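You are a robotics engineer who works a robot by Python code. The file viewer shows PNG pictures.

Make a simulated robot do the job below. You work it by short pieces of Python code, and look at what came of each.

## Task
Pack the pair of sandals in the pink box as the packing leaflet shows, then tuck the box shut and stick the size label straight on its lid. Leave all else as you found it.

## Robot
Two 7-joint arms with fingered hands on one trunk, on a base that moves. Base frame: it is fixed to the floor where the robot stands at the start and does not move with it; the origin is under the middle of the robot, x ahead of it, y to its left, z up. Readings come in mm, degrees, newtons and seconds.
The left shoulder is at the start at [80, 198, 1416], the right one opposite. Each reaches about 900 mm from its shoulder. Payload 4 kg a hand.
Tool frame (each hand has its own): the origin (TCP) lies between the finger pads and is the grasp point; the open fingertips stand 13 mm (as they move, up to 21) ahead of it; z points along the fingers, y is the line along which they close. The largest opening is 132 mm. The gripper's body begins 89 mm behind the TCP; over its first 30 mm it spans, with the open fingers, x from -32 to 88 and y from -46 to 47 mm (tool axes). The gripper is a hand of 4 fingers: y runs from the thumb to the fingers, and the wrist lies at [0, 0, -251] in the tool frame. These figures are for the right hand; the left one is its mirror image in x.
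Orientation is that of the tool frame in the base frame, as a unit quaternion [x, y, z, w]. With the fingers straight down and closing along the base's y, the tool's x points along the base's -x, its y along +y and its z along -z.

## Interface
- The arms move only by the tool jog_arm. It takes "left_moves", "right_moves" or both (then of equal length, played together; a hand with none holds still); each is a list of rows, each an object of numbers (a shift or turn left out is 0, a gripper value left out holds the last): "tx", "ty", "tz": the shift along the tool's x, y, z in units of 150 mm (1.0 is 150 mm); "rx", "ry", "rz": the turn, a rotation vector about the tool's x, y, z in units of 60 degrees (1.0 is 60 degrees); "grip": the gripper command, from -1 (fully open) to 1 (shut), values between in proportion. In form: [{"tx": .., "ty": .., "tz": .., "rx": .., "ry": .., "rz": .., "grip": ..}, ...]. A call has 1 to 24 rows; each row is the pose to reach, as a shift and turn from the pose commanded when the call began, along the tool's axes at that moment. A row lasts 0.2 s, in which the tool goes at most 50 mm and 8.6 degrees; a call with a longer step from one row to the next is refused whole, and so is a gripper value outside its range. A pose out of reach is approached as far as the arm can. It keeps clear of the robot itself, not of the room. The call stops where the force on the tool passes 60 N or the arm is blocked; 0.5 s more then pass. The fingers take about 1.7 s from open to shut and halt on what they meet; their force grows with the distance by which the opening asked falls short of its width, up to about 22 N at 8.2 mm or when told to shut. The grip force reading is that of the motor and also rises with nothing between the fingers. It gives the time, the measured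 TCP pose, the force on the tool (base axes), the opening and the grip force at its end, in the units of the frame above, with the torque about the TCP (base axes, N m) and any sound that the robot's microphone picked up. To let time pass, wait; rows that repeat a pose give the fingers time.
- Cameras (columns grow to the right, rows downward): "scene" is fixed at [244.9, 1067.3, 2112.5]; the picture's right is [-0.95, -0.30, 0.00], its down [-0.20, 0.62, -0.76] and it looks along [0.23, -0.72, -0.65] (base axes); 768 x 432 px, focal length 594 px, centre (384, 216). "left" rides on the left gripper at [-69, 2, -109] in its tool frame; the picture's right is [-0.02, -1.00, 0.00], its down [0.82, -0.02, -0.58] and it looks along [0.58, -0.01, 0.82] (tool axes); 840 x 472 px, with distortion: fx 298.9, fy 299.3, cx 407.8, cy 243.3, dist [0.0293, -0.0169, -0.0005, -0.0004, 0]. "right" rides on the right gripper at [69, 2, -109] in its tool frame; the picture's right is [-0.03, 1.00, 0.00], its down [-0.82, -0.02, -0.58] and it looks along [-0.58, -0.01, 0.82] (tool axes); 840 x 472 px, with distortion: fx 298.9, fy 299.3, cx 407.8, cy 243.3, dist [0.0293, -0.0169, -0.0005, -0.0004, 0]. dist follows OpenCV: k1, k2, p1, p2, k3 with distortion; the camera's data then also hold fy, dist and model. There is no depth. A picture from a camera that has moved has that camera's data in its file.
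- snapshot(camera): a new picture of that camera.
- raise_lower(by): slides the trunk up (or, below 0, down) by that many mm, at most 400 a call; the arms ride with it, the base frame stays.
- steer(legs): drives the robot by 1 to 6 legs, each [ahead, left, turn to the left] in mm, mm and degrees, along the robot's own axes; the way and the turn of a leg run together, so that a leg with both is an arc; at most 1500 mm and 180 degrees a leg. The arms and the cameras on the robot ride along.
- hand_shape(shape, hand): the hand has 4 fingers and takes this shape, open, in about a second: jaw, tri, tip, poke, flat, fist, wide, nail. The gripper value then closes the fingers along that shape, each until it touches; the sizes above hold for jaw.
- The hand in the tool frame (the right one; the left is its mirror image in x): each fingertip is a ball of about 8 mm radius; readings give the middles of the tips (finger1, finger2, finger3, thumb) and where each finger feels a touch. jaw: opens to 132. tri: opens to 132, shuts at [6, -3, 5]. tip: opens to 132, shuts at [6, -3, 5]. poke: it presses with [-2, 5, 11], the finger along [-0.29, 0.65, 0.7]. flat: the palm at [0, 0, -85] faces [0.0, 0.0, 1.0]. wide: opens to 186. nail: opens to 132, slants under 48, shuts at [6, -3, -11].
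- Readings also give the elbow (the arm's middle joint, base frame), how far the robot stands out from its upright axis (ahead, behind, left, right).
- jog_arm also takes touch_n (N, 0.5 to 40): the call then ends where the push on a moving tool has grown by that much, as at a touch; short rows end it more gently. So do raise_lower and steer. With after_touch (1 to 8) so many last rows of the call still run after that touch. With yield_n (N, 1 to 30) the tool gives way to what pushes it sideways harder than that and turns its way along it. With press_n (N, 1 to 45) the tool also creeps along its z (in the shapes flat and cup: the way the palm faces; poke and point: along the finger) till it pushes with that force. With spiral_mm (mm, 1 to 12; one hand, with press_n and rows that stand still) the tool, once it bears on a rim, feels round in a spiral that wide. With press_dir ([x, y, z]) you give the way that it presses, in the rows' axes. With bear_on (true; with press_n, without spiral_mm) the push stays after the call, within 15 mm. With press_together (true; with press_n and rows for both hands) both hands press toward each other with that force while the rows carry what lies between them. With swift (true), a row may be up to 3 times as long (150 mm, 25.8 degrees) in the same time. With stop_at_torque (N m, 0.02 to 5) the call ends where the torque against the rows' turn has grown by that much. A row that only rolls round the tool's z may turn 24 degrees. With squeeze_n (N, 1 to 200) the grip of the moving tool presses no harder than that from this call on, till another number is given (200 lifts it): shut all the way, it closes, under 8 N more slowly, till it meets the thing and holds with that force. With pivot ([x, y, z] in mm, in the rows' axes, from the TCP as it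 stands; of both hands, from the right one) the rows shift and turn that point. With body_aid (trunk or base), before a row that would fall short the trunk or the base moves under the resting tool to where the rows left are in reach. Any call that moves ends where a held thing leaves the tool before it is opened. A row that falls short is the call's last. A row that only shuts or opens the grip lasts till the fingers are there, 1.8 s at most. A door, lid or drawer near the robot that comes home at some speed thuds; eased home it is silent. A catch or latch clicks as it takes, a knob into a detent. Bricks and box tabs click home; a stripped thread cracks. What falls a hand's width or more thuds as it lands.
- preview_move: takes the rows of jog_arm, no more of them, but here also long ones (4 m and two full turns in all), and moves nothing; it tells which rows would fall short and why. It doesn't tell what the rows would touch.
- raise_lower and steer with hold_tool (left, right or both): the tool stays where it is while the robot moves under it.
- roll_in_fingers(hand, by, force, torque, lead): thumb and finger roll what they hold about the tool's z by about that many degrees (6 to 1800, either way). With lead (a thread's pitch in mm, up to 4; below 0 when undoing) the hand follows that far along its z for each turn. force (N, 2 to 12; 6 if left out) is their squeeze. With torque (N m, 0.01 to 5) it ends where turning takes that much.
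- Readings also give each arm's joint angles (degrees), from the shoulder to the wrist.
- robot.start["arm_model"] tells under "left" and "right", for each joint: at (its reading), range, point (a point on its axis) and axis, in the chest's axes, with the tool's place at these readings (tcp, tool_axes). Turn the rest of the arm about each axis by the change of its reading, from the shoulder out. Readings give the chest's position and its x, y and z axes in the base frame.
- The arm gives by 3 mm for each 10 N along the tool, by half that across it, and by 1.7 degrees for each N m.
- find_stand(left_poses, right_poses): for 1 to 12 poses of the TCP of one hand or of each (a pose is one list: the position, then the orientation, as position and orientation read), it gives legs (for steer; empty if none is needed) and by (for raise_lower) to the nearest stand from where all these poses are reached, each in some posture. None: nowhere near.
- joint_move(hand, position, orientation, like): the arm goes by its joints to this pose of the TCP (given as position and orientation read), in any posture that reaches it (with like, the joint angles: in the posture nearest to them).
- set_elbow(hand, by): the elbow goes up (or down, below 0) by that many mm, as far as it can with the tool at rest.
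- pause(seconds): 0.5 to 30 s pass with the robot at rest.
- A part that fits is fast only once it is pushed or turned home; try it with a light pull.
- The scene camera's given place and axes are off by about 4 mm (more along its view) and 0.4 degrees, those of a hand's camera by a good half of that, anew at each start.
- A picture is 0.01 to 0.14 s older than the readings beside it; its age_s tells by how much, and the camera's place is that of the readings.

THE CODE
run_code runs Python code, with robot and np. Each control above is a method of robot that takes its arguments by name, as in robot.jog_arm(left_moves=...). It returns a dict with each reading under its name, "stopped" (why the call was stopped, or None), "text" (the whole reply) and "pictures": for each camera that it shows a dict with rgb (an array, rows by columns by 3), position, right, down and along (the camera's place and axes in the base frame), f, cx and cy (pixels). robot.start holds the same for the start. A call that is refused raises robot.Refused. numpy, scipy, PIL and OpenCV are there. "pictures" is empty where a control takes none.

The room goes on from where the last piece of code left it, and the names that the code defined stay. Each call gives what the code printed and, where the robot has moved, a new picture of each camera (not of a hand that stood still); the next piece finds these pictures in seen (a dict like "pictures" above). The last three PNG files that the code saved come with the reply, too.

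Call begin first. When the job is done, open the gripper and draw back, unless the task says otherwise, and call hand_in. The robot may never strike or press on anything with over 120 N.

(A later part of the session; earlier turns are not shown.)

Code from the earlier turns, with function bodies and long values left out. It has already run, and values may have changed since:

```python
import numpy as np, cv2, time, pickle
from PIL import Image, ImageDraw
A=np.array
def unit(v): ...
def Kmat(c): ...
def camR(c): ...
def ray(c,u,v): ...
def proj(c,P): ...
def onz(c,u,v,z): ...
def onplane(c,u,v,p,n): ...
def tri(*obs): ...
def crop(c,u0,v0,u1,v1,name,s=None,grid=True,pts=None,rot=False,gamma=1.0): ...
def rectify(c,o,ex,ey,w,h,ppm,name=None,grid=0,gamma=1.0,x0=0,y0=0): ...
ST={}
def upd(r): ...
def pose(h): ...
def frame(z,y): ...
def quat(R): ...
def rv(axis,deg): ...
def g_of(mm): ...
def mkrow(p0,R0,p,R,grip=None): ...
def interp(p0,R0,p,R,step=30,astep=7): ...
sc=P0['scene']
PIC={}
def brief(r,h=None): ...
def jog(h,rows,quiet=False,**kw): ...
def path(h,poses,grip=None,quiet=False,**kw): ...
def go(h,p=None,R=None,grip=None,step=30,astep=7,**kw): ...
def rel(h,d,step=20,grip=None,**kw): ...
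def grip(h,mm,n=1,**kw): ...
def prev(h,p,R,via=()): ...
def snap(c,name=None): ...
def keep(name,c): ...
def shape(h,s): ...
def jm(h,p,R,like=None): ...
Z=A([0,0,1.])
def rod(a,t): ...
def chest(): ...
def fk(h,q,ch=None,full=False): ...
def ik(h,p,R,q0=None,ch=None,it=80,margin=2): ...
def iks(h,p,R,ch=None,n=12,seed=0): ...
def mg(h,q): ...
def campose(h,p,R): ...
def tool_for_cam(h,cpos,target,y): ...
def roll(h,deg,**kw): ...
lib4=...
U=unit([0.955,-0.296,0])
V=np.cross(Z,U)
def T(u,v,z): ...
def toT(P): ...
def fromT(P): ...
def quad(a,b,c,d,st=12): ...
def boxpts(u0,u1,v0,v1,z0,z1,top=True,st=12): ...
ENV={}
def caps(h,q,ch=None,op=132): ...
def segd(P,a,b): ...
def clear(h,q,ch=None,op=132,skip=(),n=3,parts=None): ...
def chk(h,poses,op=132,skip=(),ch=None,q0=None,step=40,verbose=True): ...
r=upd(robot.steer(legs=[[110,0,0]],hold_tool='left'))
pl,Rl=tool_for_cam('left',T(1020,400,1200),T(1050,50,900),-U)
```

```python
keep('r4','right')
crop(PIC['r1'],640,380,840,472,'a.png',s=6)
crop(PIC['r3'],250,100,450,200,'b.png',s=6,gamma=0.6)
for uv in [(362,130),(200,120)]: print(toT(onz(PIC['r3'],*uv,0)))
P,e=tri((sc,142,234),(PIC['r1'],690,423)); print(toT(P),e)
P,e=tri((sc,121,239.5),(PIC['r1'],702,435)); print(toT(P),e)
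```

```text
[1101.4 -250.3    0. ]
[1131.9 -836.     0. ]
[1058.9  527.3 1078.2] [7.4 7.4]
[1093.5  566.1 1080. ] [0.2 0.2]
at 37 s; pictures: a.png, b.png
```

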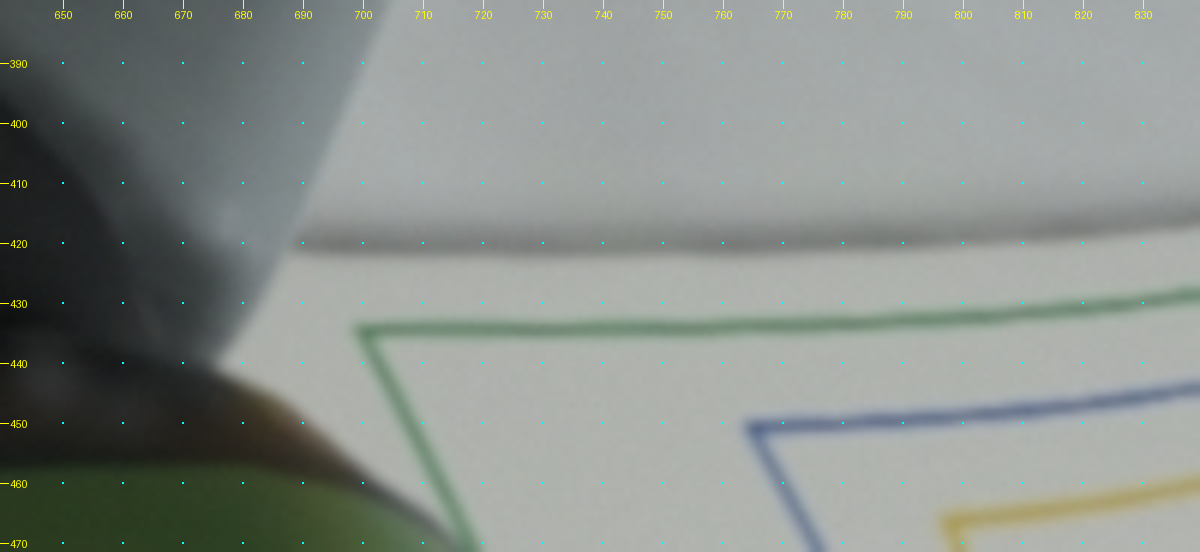

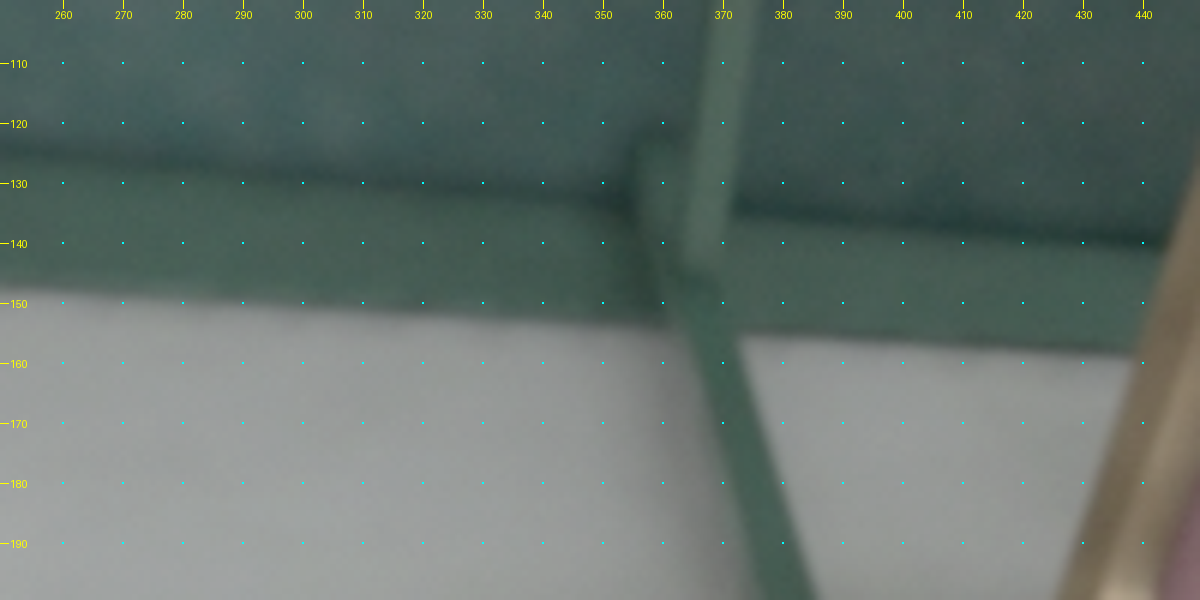

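```python
ENV['wall']=quad((1115,-500,850),(1085,700,850),(1085,700,1600),(1115,-500,1600),15)
pl,Rl=tool_for_cam('left',T(985,430,1190),T(1020,50,880),-U)
print(toT(Rl.T)); chk('left',[(pose('left')[0]+Z*40,pose('left')[1]),(pl,Rl)],op=100);
```

```text
[[ 0.  -1.   0.3]
 [-1.  -0.1 -0. ]
 [ 0.1 -0.3 -1. ]]
[ 845.1  364.7 1111.5] q [  28.   -9.   65.   70.   97. -162. -109.] err 0.1 worst [(73, 'gad', 'tip'), (125, 'sandR', 'tip'), (133, 'leaf', 'tip')] end [(73, 'gad', 'tip'), (125, 'sandR', 'tip'), (133, 'leaf', 'tip')]
[ 996.2  334.6 1103.9] q [  16.   43.   22.   47.   77. -147. -127.] err 0.2 worst [(26, 'wall', 'fin'), (73, 'leaf', 'tip'), (88, 'gad', 'tip')] end [(26, 'wall', 'fin'), (73, 'leaf', 'tip'), (88, 'gad', 'tip')]
at 37 s; pictures: none, as the robot has not moved
```

```python
go('left',pose('left')[0]+Z*40,grip=g_of(100))
grip('left',100)
go('left',pl,Rl,step=15,touch_n=6)
c=snap('left','l6'); crop(c,280,100,560,400,'a.png',s=4)
```

```text
left p=[ 915.6   98.3 1110.3] z=[0.164, -0.34, -0.926] y=[-0.981, 0.037, -0.188] F=[0.1, 0.3, -0.5] M=[0.02, 0.01, 0.01] open=103.4 gf=6.5 | left joints allow a turn about the tool's z of: [60.0, -300.0]
left p=[ 916.4   98.7 1111.6] z=[0.164, -0.34, -0.926] y=[-0.981, 0.037, -0.188] F=[0.4, -0.4, 0.2] M=[0.0, 0.01, -0.03] open=98.5 gf=0.0 | left_mean force: [-0.07, -0.05, 0.13] | right_mean force: [0.03, -0.14, -0.03] | left joints allow a turn about the tool's z of: [60.0, -310.0]
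left p=[1051.    25.  1106.3] z=[-0.017, -0.274, -0.961] y=[-0.97, 0.239, -0.051] F=[1.0, 0.3, -0.3] M=[0.0, 0.03, -0.02] open=98.5 gf=0.1 | left joints allow a turn about the tool's z of: [50.0, -320.0]
at 46 s; pictures: scene, left, a.png
```

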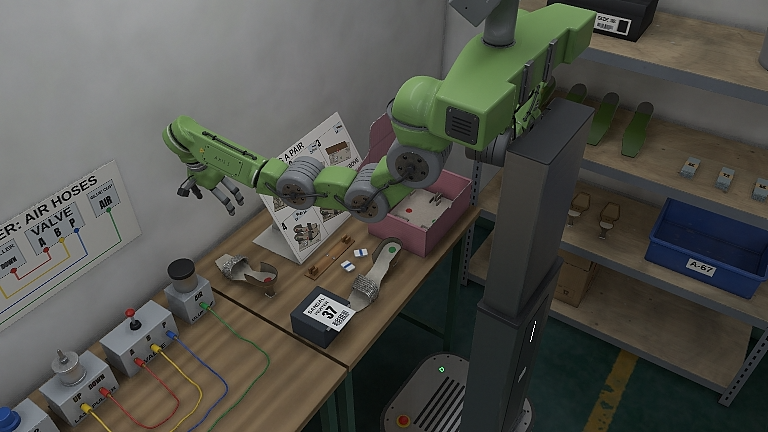

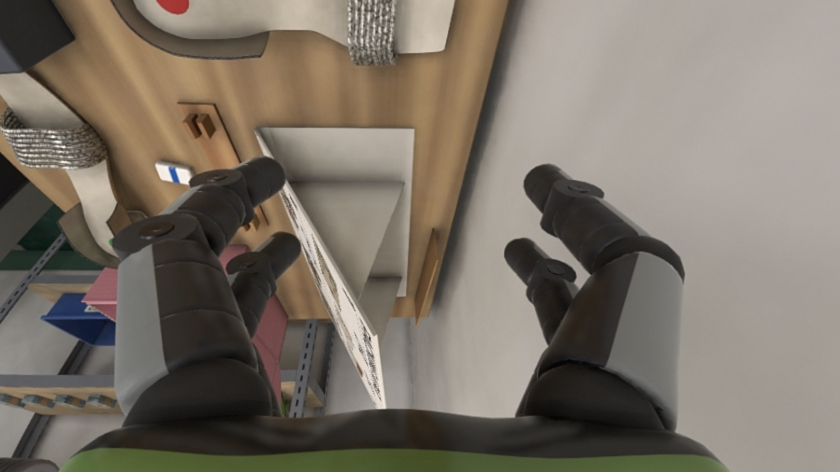

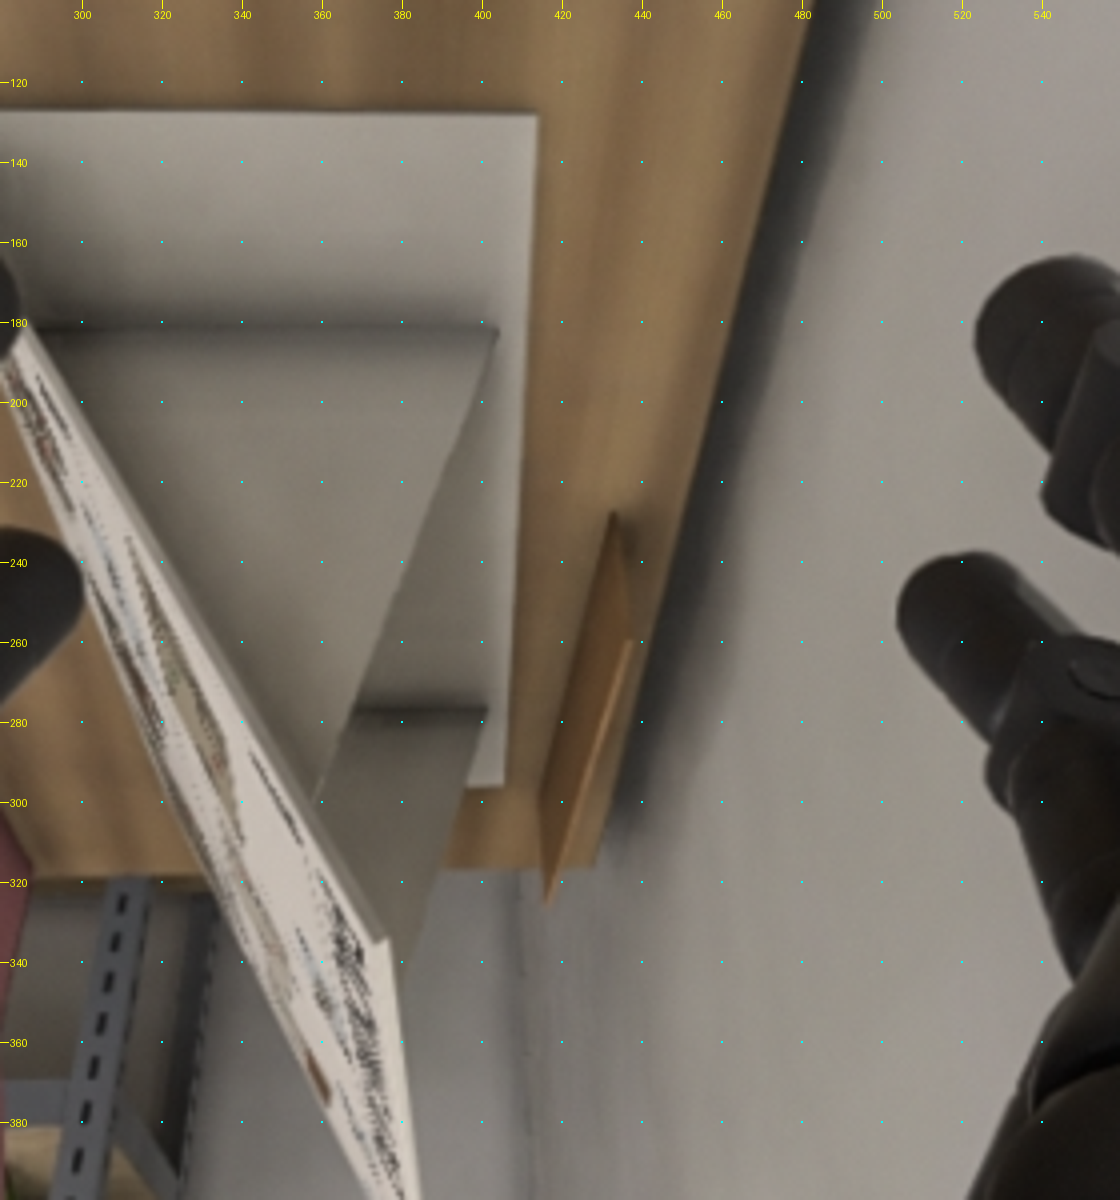

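```python
c=PIC['l6']; c5=PIC['l5']
for n,uv in dict(bn=(433,227.5),bf=(414.5,300),footN=(413.7,128),footF=(405,296),leafBL=(256,128),tabcorner=(428,316),tabedge=(482,100),tabedge2=(450,220),strutN=(404,182),strutF=(401,277)).items(): print(n,toT(onz(c,*uv,870)))
for n,a,b in [('bn',(454.3,243.7),(433,227.5)),('tn',(464.7,275.7),(437,259.5)),('foot',(474.3,166.3),(413.7,128)),('strut',(447.5,207.7),(404,182)),('leafTL',(525,372),(376.5,334.5)),('leafBL',(331,157),(255.5,128))]:
    P,e=tri((c5,*a),(c,*b)); print(n,toT(P),e)
print(toT(onplane(c,416.5,325,onz(c,414.5,300,870),V)))
print(toT(onplane(c,384,408,T(0,-85,0),V)))
```

```text
bn [1067.4   76.5  870. ]
bf [1061.4 -165.4  870. ]
footN [1019.5  246.3  870. ]
footF [1038.7 -147.4  870. ]
leafBL [841.9 235.4 870. ]
tabcorner [1102.8 -246.4  870. ]
tabedge [1090.4  282.5  870. ]
tabedge2 [1091.8   94.8  870. ]
strutN [1013.9  167.1  870. ]
strutF [1025.1  -71.3  870. ]
bn [1072.4   56.2  851.1] [0.3 0.3]
tn [1071.6   57.1  920.1] [0.4 0.4]
foot [1021.3  237.1  854.2] [0.1 0.1]
strut [1015.4  154.9  854.9] [0.2 0.2]
leafTL [ 981.5  231.7 1112.2] [1.6 1.6]
leafBL [833.5 224.5 852.3] [0.2 0.2]
[1062.2 -165.4  928.8]
[ 993.4  -85.  1096.5]
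at 46 s; pictures: none, as the robot has not moved
```

```python
SER=[]
def rec(h,name=None):
    c=dict(snap(h)); c['tool']=pose(h); c['hand']=h; c['op']=ST[h+'_opening']; c['shape']=ST[h+'_shape']
    SER.append(c)
    if name: PIC[name]=c
    return c
rec('left'); keep('sc6','scene'); PIC['sc6']['qL']=A(ST['left_joint angles']); PIC['sc6']['ch']=chest()
views=[(T(985,380,1270),T(1030,50,880),-U),(T(940,330,1300),T(1030,50,880),-U-0.3*V),(T(880,400,1200),T(980,150,860),-U-0.4*V),(T(800,400,1180),T(900,200,860),-U-V),(T(760,330,1200),T(900,330,860),-V),(T(740,380,1200),T(1000,560,950),-V+0.5*U)]
poses=[tool_for_cam('left',*v) for v in views]
chk('left',poses,op=100);
```

```text
[ 998.3  302.1 1168. ] q [   8.   37.   46.   34.   67. -149. -121.] err 0.1 worst [(25, 'wall', 'fin'), (63, 'leaf', 'tip'), (121, 'gad', 'tip')] end [(25, 'wall', 'fin'), (59, 'leaf', 'tip'), (154, 'gad', 'tip')]
[ 963.   265.3 1190.8] q [   2.   30.   65.   22.   69. -158.  -96.] err 0.0 worst [(41, 'wall', 'fin'), (62, 'leaf', 'tip'), (170, 'gad', 'tip')] end [(57, 'wall', 'fin'), (75, 'leaf', 'tip'), (185, 'lid', 'elb')]
[ 909.7  331.2 1095. ] q [  12.    9.   64.   42.   66. -151. -106.] err 0.0 worst [(62, 'leaf', 'tip'), (70, 'wall', 'fin'), (156, 'gad', 'tip')] end [(71, 'gad', 'tip'), (89, 'leaf', 'fin'), (109, 'wall', 'fin')]
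[ 830.7  339.  1070.5] q [  15.   -7.   82.   33.   71. -158.  -86.] err 0.0 worst [(59, 'gad', 'tip'), (103, 'sandR', 'tip'), (113, 'leaf', 'fin')] end [(73, 'gad', 'fin'), (92, 'sandR', 'tip'), (126, 'leaf', 'tip')]
[ 803.1  332.  1078.4] q [  12.  -11.   93.   23.   69. -162.  -30.] err 0.1 worst [(79, 'gad', 'fin'), (93, 'sandR', 'tip'), (125, 'leaf', 'tip')] end [(104, 'leaf', 'tip'), (105, 'sandR', 'tip'), (110, 'gad', 'fin')]
[ 818.5  437.4 1115.2] q [  23.  -23.   81.   65.   45. -137.  -32.] err 0.0 worst [(89, 'gad', 'tip'), (136, 'sandR', 'tip'), (174, 'leaf', 'tip')] end [(89, 'gad', 'tip'), (136, 'sandR', 'tip'), (174, 'leaf', 'tip')]
at 46 s; pictures: none, as the robot has not moved
```

```python
SC=[]
def recsc():
    c=dict(snap('scene')); c['qL']=A(ST['left_joint angles']); c['qR']=A(ST['right_joint angles']); c['ch']=chest(); c['pl']=pose('left'); c['pr']=pose('right'); SC.append(c); return c
for p,R in poses:
    r=go('left',p,R,step=20)
    if r['stopped']: break
    rec('left'); recsc()
def mosaic(ims,name,n=2):
    ims=[i['rgb'] if isinstance(i,dict) else i for i in ims]
    while len(ims)%n: ims.append(ims[0]*0)
    Image.fromarray(np.vstack([np.hstack(ims[i:i+n]) for i in range(0,len(ims),n)])).save(name)
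mosaic(SER[1:],'a.png')
```

```text
left p=[1042.4   -7.9 1168.3] z=[0.04, -0.103, -0.994] y=[-0.969, 0.238, -0.064] F=[-0.5, -0.1, -0.3] M=[0.01, 0.01, -0.03] open=98.6 gf=0.1 | left joints allow a turn about the tool's z of: [60.0, -310.0]
left p=[ 997.3  -31.5 1189.2] z=[0.011, 0.006, -1.0] y=[-1.0, 0.0, -0.011] F=[0.2, 0.3, 0.1] M=[0.03, 0.0, 0.01] open=98.6 gf=0.0 | left joints allow a turn about the tool's z of: [80.0, -280.0]
left p=[ 968.6   48.5 1095. ] z=[0.006, -0.058, -0.998] y=[-0.997, -0.076, -0.002] F=[0.7, 0.1, 0.0] M=[0.0, 0.0, 0.01] open=98.6 gf=0.0 | left joints allow a turn about the tool's z of: [70.0, -290.0]
left p=[ 892.    76.6 1071.5] z=[-0.144, -0.035, -0.989] y=[-0.917, -0.371, 0.147] F=[0.8, -0.4, -0.1] M=[0.0, 0.02, -0.03] open=98.6 gf=0.1 | left joints allow a turn about the tool's z of: [90.0, -270.0]
left p=[ 867.3   82.3 1078.9] z=[-0.222, 0.072, -0.972] y=[-0.299, -0.954, -0.003] F=[-0.2, 0.2, -1.4] M=[0.01, -0.02, 0.02] open=98.6 gf=0.0 | left joints allow a turn about the tool's z of: [140.0, -200.0]
left p=[ 910.5  174.9 1115.2] z=[0.261, 0.126, -0.957] y=[0.251, -0.966, -0.059] F=[0.1, 0.2, 0.1] M=[-0.02, -0.02, -0.01] open=98.6 gf=0.0 | left joints allow a turn about the tool's z of: [160.0, -210.0]
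at 55 s; pictures: scene, left, a.png
```

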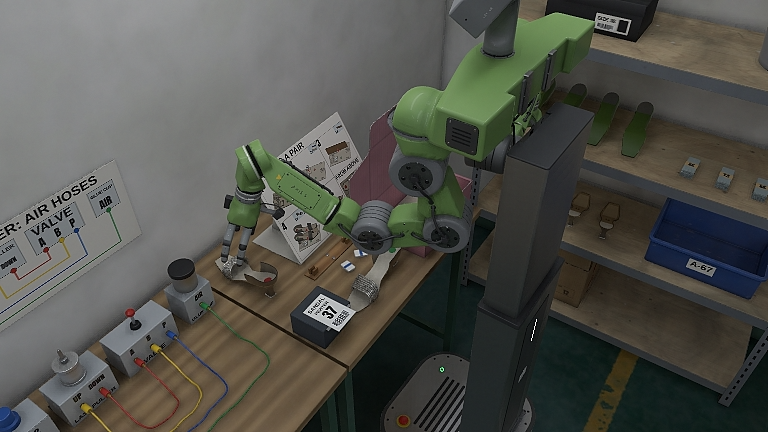

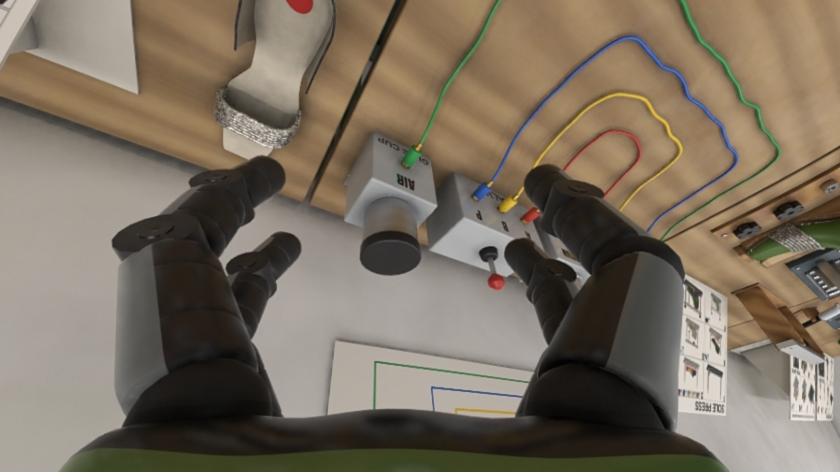

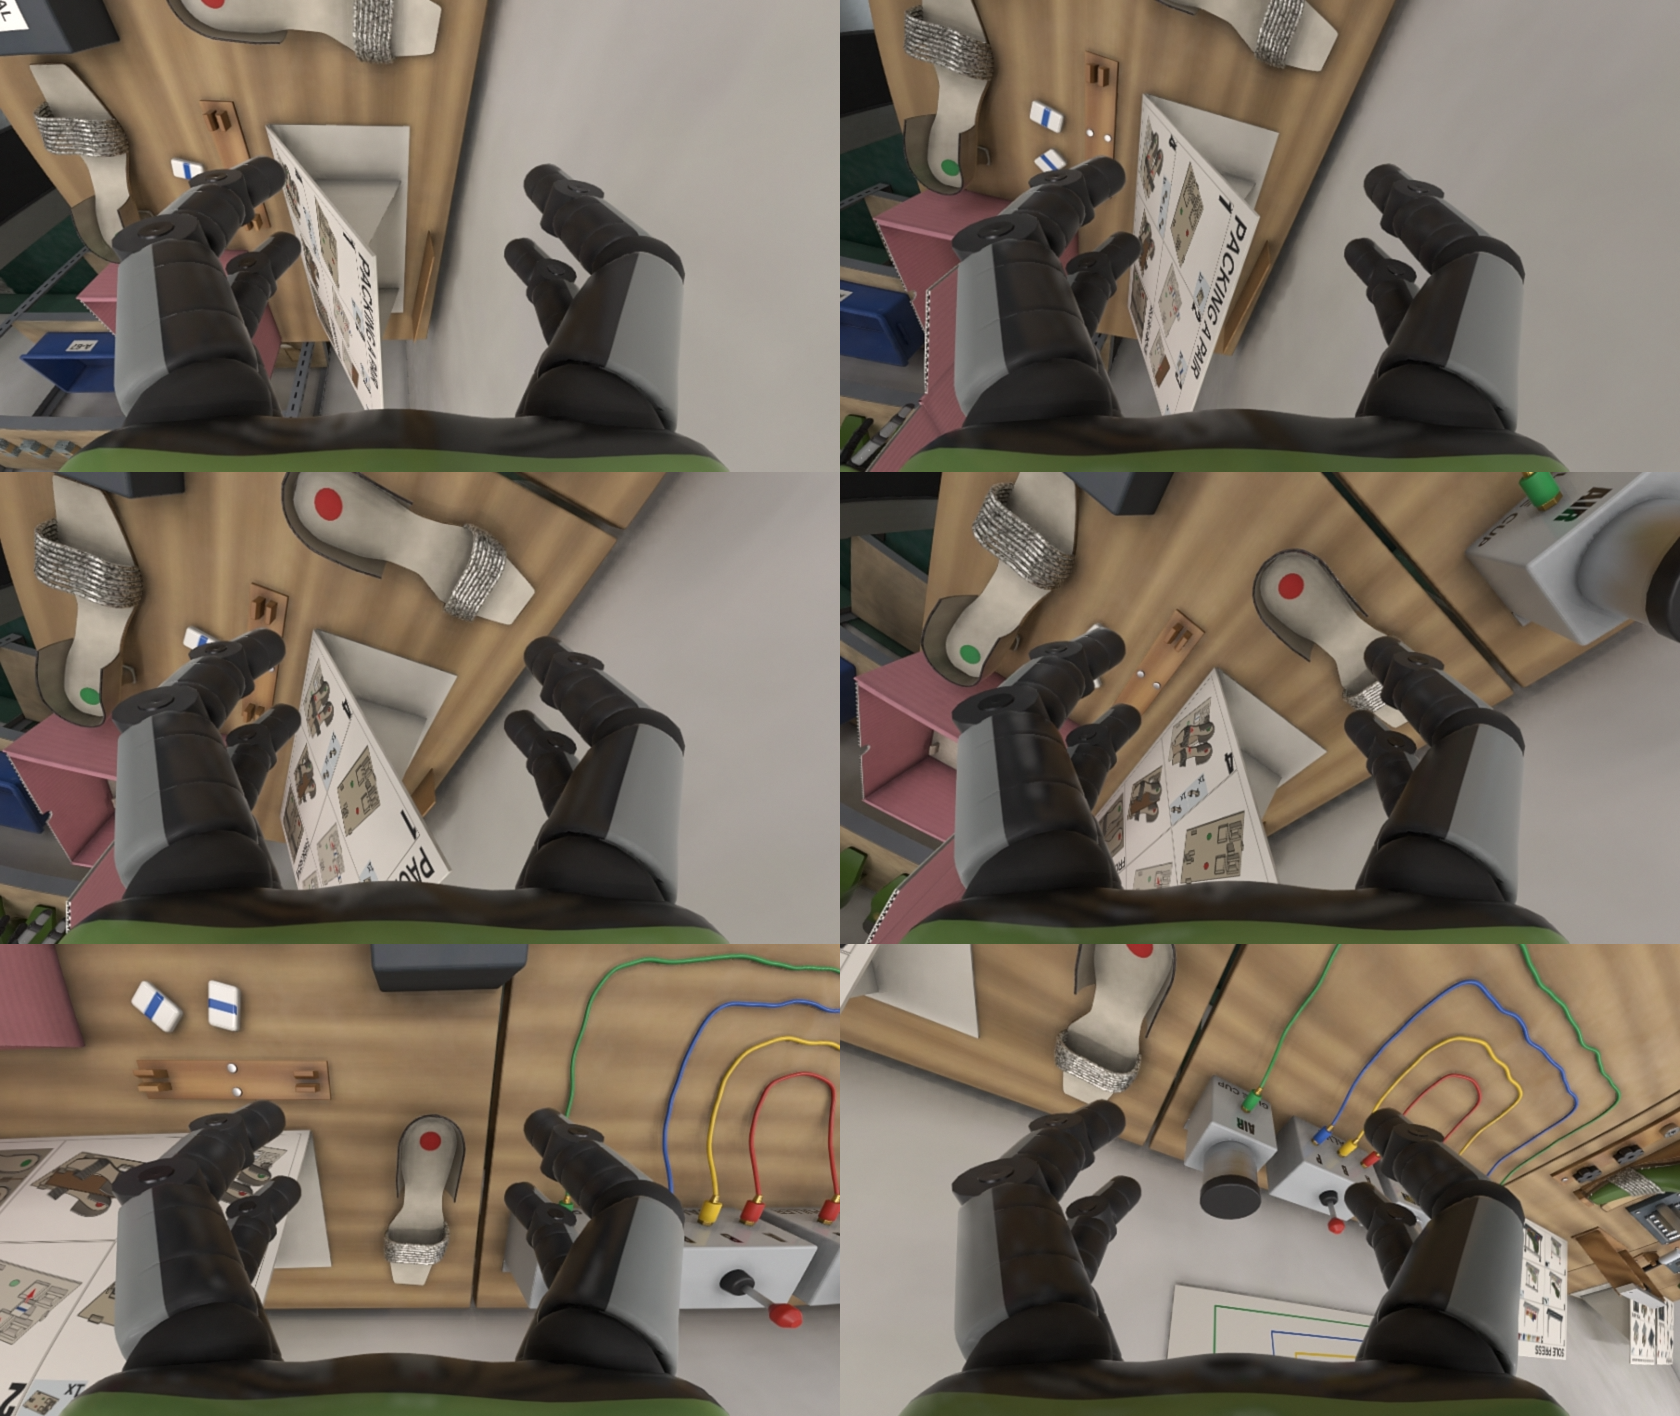

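```python
r=upd(robot.steer(legs=[[-190,0,0]])); brief(r); print(ST['robot x, y, heading'],toT(ST['chest position']))
rec('left')
views=[(T(560,380,1180),T(720,330,850),-V),(T(560,230,1150),T(700,170,850),-V),(T(600,130,1120),T(740,130,850),-V),(T(600,300,1150),T(690,100,850),-V-U),(T(600,150,1170),T(640,-100,860),-U-0.2*V),(T(600,20,1180),T(630,-150,860),-U-0.2*V)]
poses=[tool_for_cam('left',*v) for v in views]
chk('left',poses,op=100);
```

```text
left p=[ 726.   230.8 1115. ] z=[0.263, 0.129, -0.956] y=[0.247, -0.967, -0.063] F=[0.1, -0.2, 0.8] M=[0.0, 0.0, 0.0] open=98.6 gf=0.0 | right p=[ 132.2 -551.5 1015.2] z=[0.003, 0.001, -1.0] y=[0.885, 0.465, 0.003] F=[-0.1, 0.1, -0.1] M=[0.02, -0.01, 0.0] open=131.6 gf=0.1
[159.0, 5.4, -17.3] [ 150.6   48.6 1411.6]
[ 610.   364.6 1062.1] q [  20.  -10.   91.   25.   76. -162.  -40.] err 0.0 worst [(102, 'sandG', 'tip'), (103, 'disp', 'tip'), (167, 'table', 'tip')] end [(102, 'sandG', 'tip'), (103, 'disp', 'tip'), (167, 'table', 'tip')]
[ 607.9  209.  1032.1] q [   0.  -18.   91.   31.   72. -152.  -29.] err 0.0 worst [(50, 'sandG', 'tip'), (76, 'disp', 'tip'), (108, 'lid', 'fin')] end [(50, 'sandG', 'tip'), (76, 'disp', 'tip'), (108, 'lid', 'fin')]
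[ 653.6  132.  1002.7] q [ -14.   -2.   74.   30.   56. -140.  -21.] err 0.0 worst [(27, 'lid', 'palm'), (35, 'sandG', 'tip'), (68, 'box', 'tip')] end [(27, 'lid', 'palm'), (35, 'sandG', 'tip'), (68, 'box', 'tip')]
[ 629.   235.6 1042. ] q [   2.  -12.   82.   40.   78. -161.  -70.] err 0.0 worst [(40, 'sandG', 'tip'), (44, 'lid', 'palm'), (86, 'box', 'tip')] end [(65, 'sandG', 'tip'), (83, 'disp', 'tip'), (133, 'sandR', 'tip')]
[ 613.9   74.8 1066.1] q [ -21.  -14.   77.   54.   73. -158.  -77.] err 0.0 worst [(40, 'lid', 'fin'), (89, 'sandG', 'tip'), (107, 'box', 'tip')] end [(41, 'lid', 'fin'), (94, 'box', 'tip'), (95, 'sandG', 'tip')]
[ 611.5  -34.3 1063.5] q [ -38.    9.   67.   35.   63. -157.  -65.] err 0.1 worst [(41, 'lid', 'fin'), (82, 'box', 'tip'), (96, 'sandG', 'tip')] end [(42, 'lid', 'fin'), (80, 'box', 'tip'), (102, 'sandG', 'tip')]
at 58 s; pictures: scene, right, left
```

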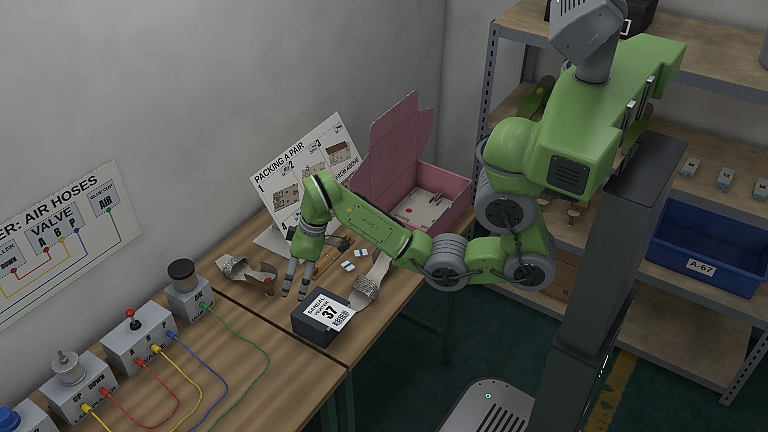

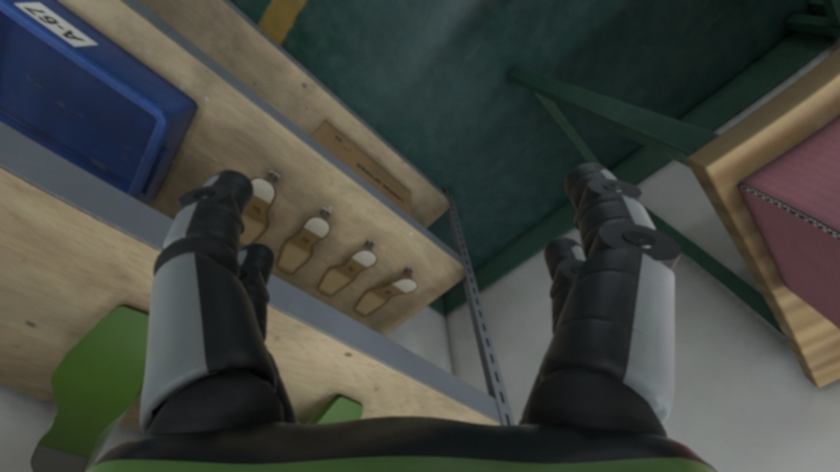

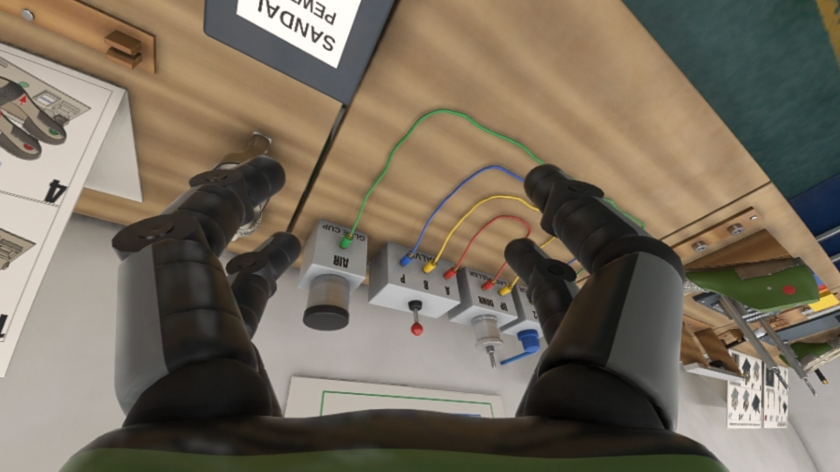

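```python
views[2]=(T(580,140,1130),T(720,140,850),-V)
poses=[tool_for_cam('left',*v) for v in views]
n0=len(SER)
for p,R in poses:
    r=go('left',p,R,step=20)
    if r['stopped']: break
    rec('left'); recsc()
mosaic(SER[n0:],'a.png'); print(n0)
```

```text
left p=[ 693.5  167.6 1061.6] z=[-0.19, -0.052, -0.98] y=[-0.35, -0.929, 0.117] F=[0.5, 0.2, -0.2] M=[0.0, 0.03, 0.0] open=98.6 gf=0.0 | left joints allow a turn about the tool's z of: [130.0, -210.0]
left p=[ 643.1   19.6 1033. ] z=[-0.215, -0.085, -0.973] y=[-0.364, -0.918, 0.161] F=[-0.3, -0.4, -0.1] M=[-0.02, 0.01, -0.02] open=98.6 gf=0.1 | left joints allow a turn about the tool's z of: [150.0, -200.0]
left p=[ 644.7  -52.3 1013.8] z=[-0.143, 0.038, -0.989] y=[-0.301, -0.954, 0.007] F=[-0.1, 0.5, 0.4] M=[-0.01, 0.0, 0.02] open=98.6 gf=0.0 | left joints allow a turn about the tool's z of: [170.0, -200.0]
left p=[ 670.3   39.8 1040.5] z=[-0.165, -0.061, -0.984] y=[-0.917, -0.359, 0.176] F=[0.3, 1.1, 0.5] M=[0.02, 0.0, 0.02] open=98.6 gf=0.0 | left joints allow a turn about the tool's z of: [100.0, -250.0]
left p=[ 606.8 -110.3 1065. ] z=[-0.026, -0.061, -0.998] y=[-0.992, 0.125, 0.019] F=[0.0, -0.1, -0.4] M=[-0.02, 0.01, -0.02] open=98.6 gf=0.0 | left joints allow a turn about the tool's z of: [100.0, -260.0]
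left p=[ 575.7 -213.  1065.2] z=[-0.001, 0.123, -0.992] y=[-0.994, 0.105, 0.014] F=[0.6, 0.5, 0.3] M=[0.01, 0.0, 0.03] open=98.6 gf=0.1 | left joints allow a turn about the tool's z of: [110.0, -250.0]
8
at 69 s; pictures: scene, left, a.png
```

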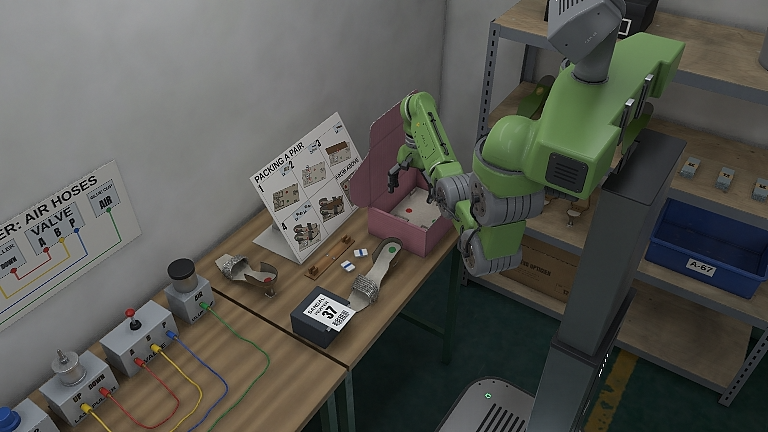

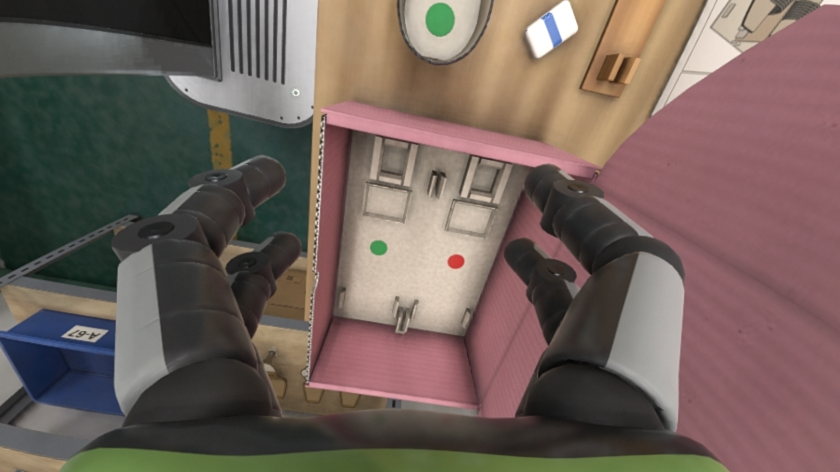

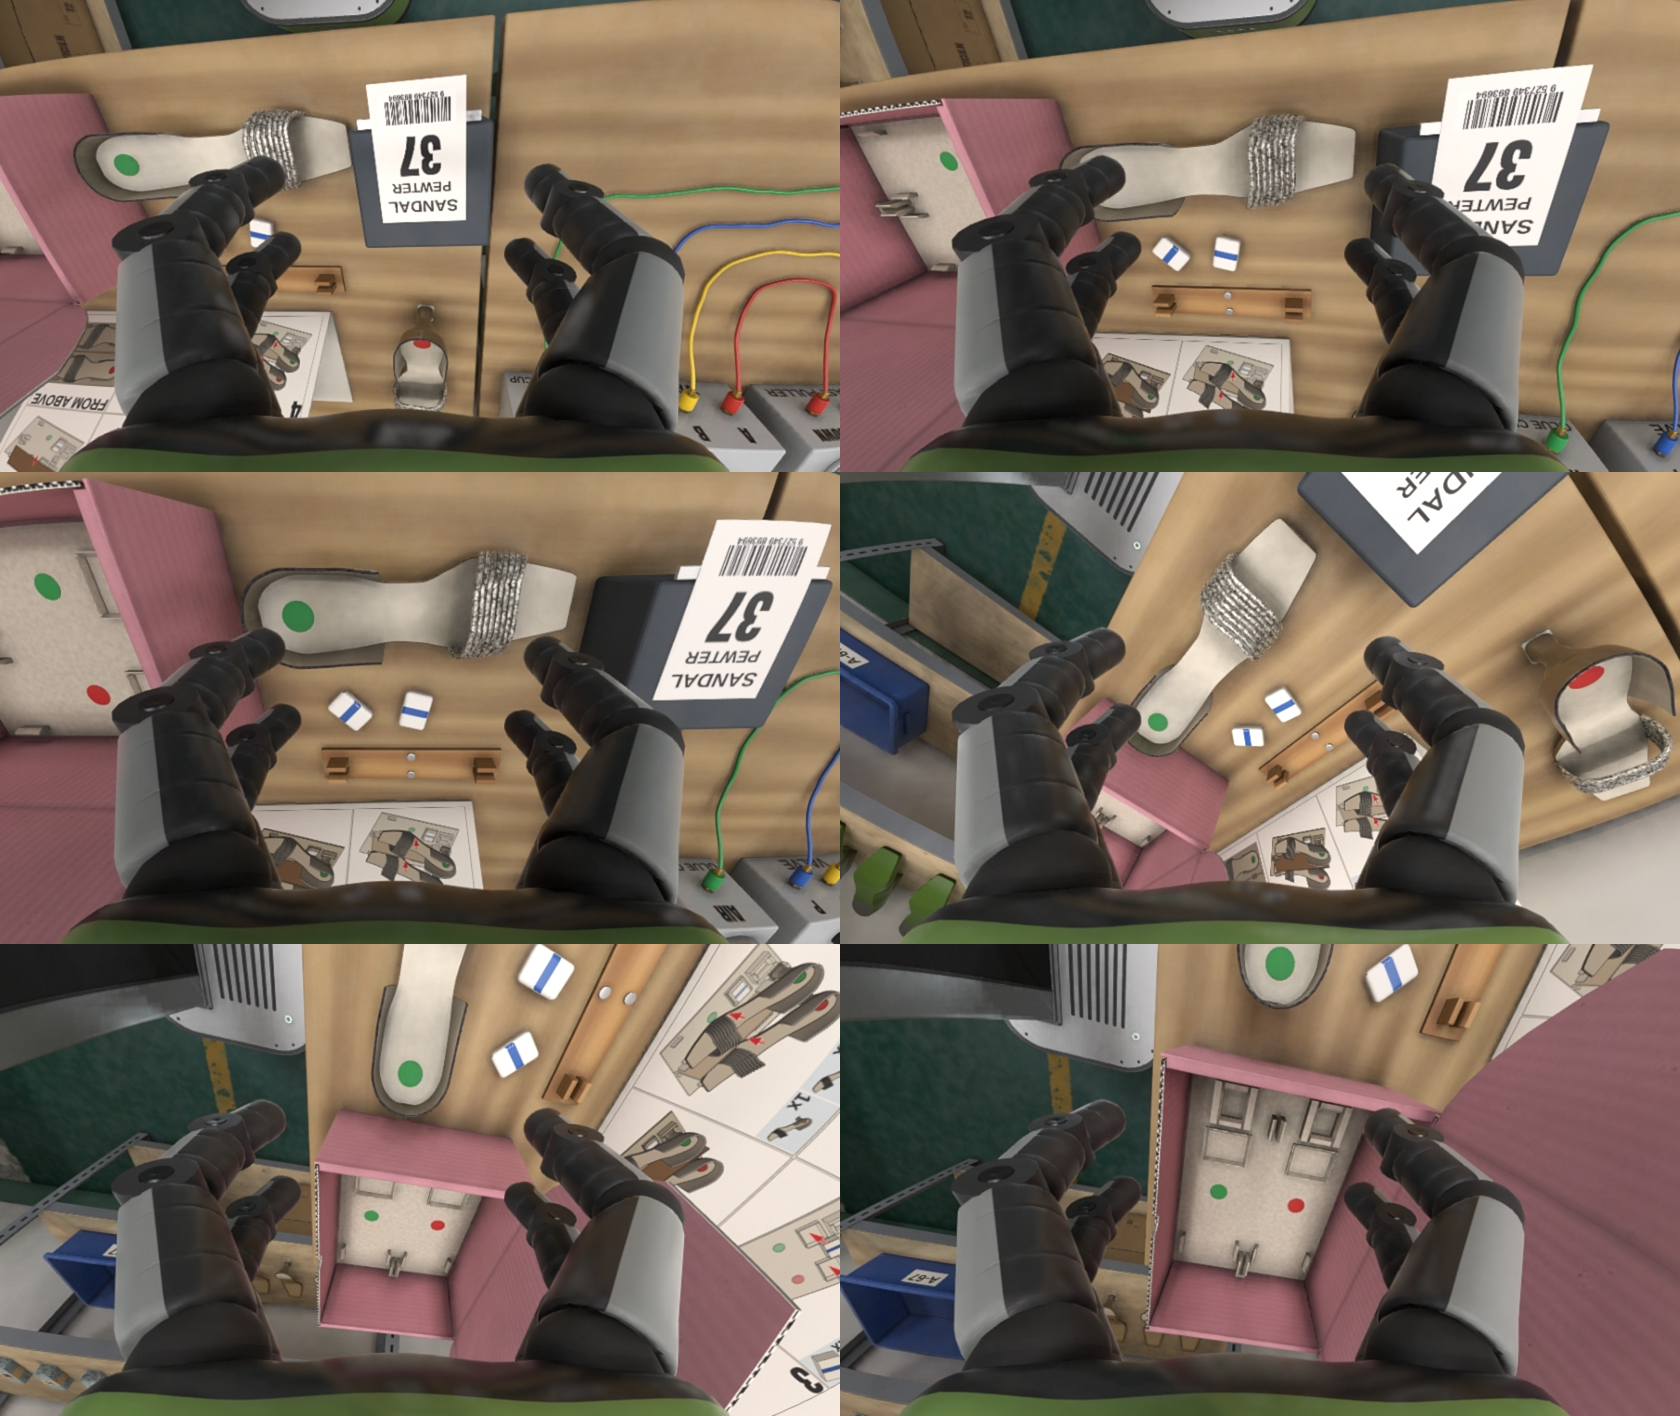

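```python
poses=[(T(620,-130,1020),frame(-Z,-U)),(T(620,-200,1030),frame(-Z+0.25*V,-U)),(T(620,-140,1040),frame(-Z-0.2*U,-V)),(T(610,-150,1040),frame(-Z,U-0.3*V))]
chk('left',poses,op=100);
```

```text
[ 620. -130. 1020.] q [ -44.   21.   49.   33.   47. -130.  -89.] err 0.0 worst [(37, 'lid', 'fin'), (43, 'box', 'tip'), (135, 'table', 'tip')] end [(37, 'lid', 'fin'), (43, 'box', 'tip'), (135, 'table', 'tip')]
[ 620. -200. 1030.] q [ -52.   78.  -12.   19.   31. -117.  -88.] err 1.4 worst [(37, 'lid', 'fin'), (45, 'box', 'tip'), (138, 'table', 'tip')] end [(38, 'lid', 'fin'), (47, 'box', 'tip'), (141, 'table', 'tip')]
[ 620. -140. 1040.] q [ -41.   94.  -24.    4.   40. -104.  -18.] err 24.5 worst [(-18, 'lid', 'wr'), (79, 'box', 'tip'), (137, 'sandG', 'tip')] end [(-18, 'lid', 'wr'), (79, 'box', 'tip'), (137, 'sandG', 'tip')]
[ 610. -150. 1040.] q [-46.  94. -24.   4.  30. -97.  59.] err 46.0 worst [(-16, 'lid', 'wr'), (74, 'box', 'tip'), (139, 'sandG', 'tip')] end [(11, 'lid', 'fin'), (48, 'box', 'tip'), (138, 'table', 'tip')]
at 69 s; pictures: none, as the robot has not moved
```

```python
go('left',T(615,-120,1020),frame(-Z,-U),step=15)
c=rec('left'); recsc()
crop(c,230,0,600,330,'a.png',s=3)
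def blobs(c,kind):
    im=c['rgb'].astype(float); r,g,b=im[...,0],im[...,1],im[...,2]
    if kind=='green': m=(g>1.35*r)&(g>1.2*b)&(g>60)
    elif kind=='red': m=(r>2.1*g)&(r>2.0*b)&(r>90)
    elif kind=='blue': m=(b>1.45*r)&(b>1.2*g)&(b>100)
    n,lab,st,cen=cv2.connectedComponentsWithStats(m.astype(np.uint8))
    return [(cen[i],st[i]) for i in range(1,n) if st[i,4]>8]
g=dict(sG=('green',T(610,60,905)),sR=('red',T(850,350,905)),tG=('green',T(590,-140,860)),tR=('red',T(680,-140,860)),s1=('blue',T(703,155,862)),s2=('blue',T(703,88,862)))
for i,c in enumerate(SER):
    out={}
    for k,(kind,P) in g.items():
        if (P-c['position'])@c['along']<20: continue
        uv=proj(c,P)[0]; B=blobs(c,kind)
        if B:
            b=min(B,key=lambda x:np.linalg.norm(x[0]-uv))
            if np.linalg.norm(b[0]-uv)<35: out[k]=(b[0].round(1).tolist(),int(b[1][4]))
    print(i,out)
```

```text
left p=[ 551.8 -298.6 1020.7] z=[0.007, -0.002, -1.0] y=[-0.957, 0.29, -0.007] F=[-0.1, 0.1, 0.8] M=[0.0, -0.01, 0.0] open=98.6 gf=0.0 | left joints allow a turn about the tool's z of: [90.0, -270.0]
0 {'sG': ([110.9, 241.4], 11), 'sR': ([174.2, 5.2], 315), 's1': ([173.5, 174.4], 84)}
1 {'sR': ([213.5, 2.7], 124), 's1': ([186.9, 170.8], 80)}
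2 {'sG': ([109.9, 167.3], 210), 's1': ([205.2, 117.1], 94), 's2': ([208.2, 162.2], 65)}
3 {'sG': ([89.8, 223.7], 244), 'sR': ([328.0, 31.9], 644), 's1': ([202.2, 168.5], 59)}
4 {'sG': ([129.6, 181.9], 268), 'sR': ([450.6, 113.9], 468)}
5 {'sR': ([429.9, 196.7], 285), 's1': ([221.7, 61.7], 212), 's2': ([153.4, 61.2], 224)}
6 {'sR': ([300.6, 5.1], 252)}
7 {}
8 {'sG': ([126.2, 164.6], 378), 'sR': ([421.8, 343.6], 94), 's1': ([258.9, 235.2], 79)}
9 {'tG': ([108.2, 160.7], 210), 's1': ([385.4, 255.2], 120), 's2': ([330.2, 254.2], 107)}
10 {'sG': ([297.8, 143.9], 757), 'tG': ([47.1, 114.4], 471), 'tR': ([98.2, 222.7], 301), 's1': ([414.6, 240.0], 156), 's2': ([349.9, 239.5], 157)}
11 {'sG': ([317.3, 249.8], 257), 'sR': ([747.1, 205.3], 375), 's1': ([443.4, 234.3], 117), 's2': ([406.8, 265.1], 84)}
12 {'sG': ([409.7, 129.4], 492), 'tG': ([371.1, 271.5], 101), 'tR': ([437.3, 280.9], 90), 's1': ([546.9, 28.6], 314), 's2': ([514.5, 111.3], 204)}
13 {'sG': ([439.6, 19.1], 740), 'tG': ([378.3, 247.4], 182), 'tR': ([455.7, 261.1], 158), 's2': ([552.0, 28.8], 280)}
14 {'tG': ([392.1, 173.5], 338), 'tR': ([495.8, 174.1], 329)}
at 71 s; pictures: scene, left, a.png
```

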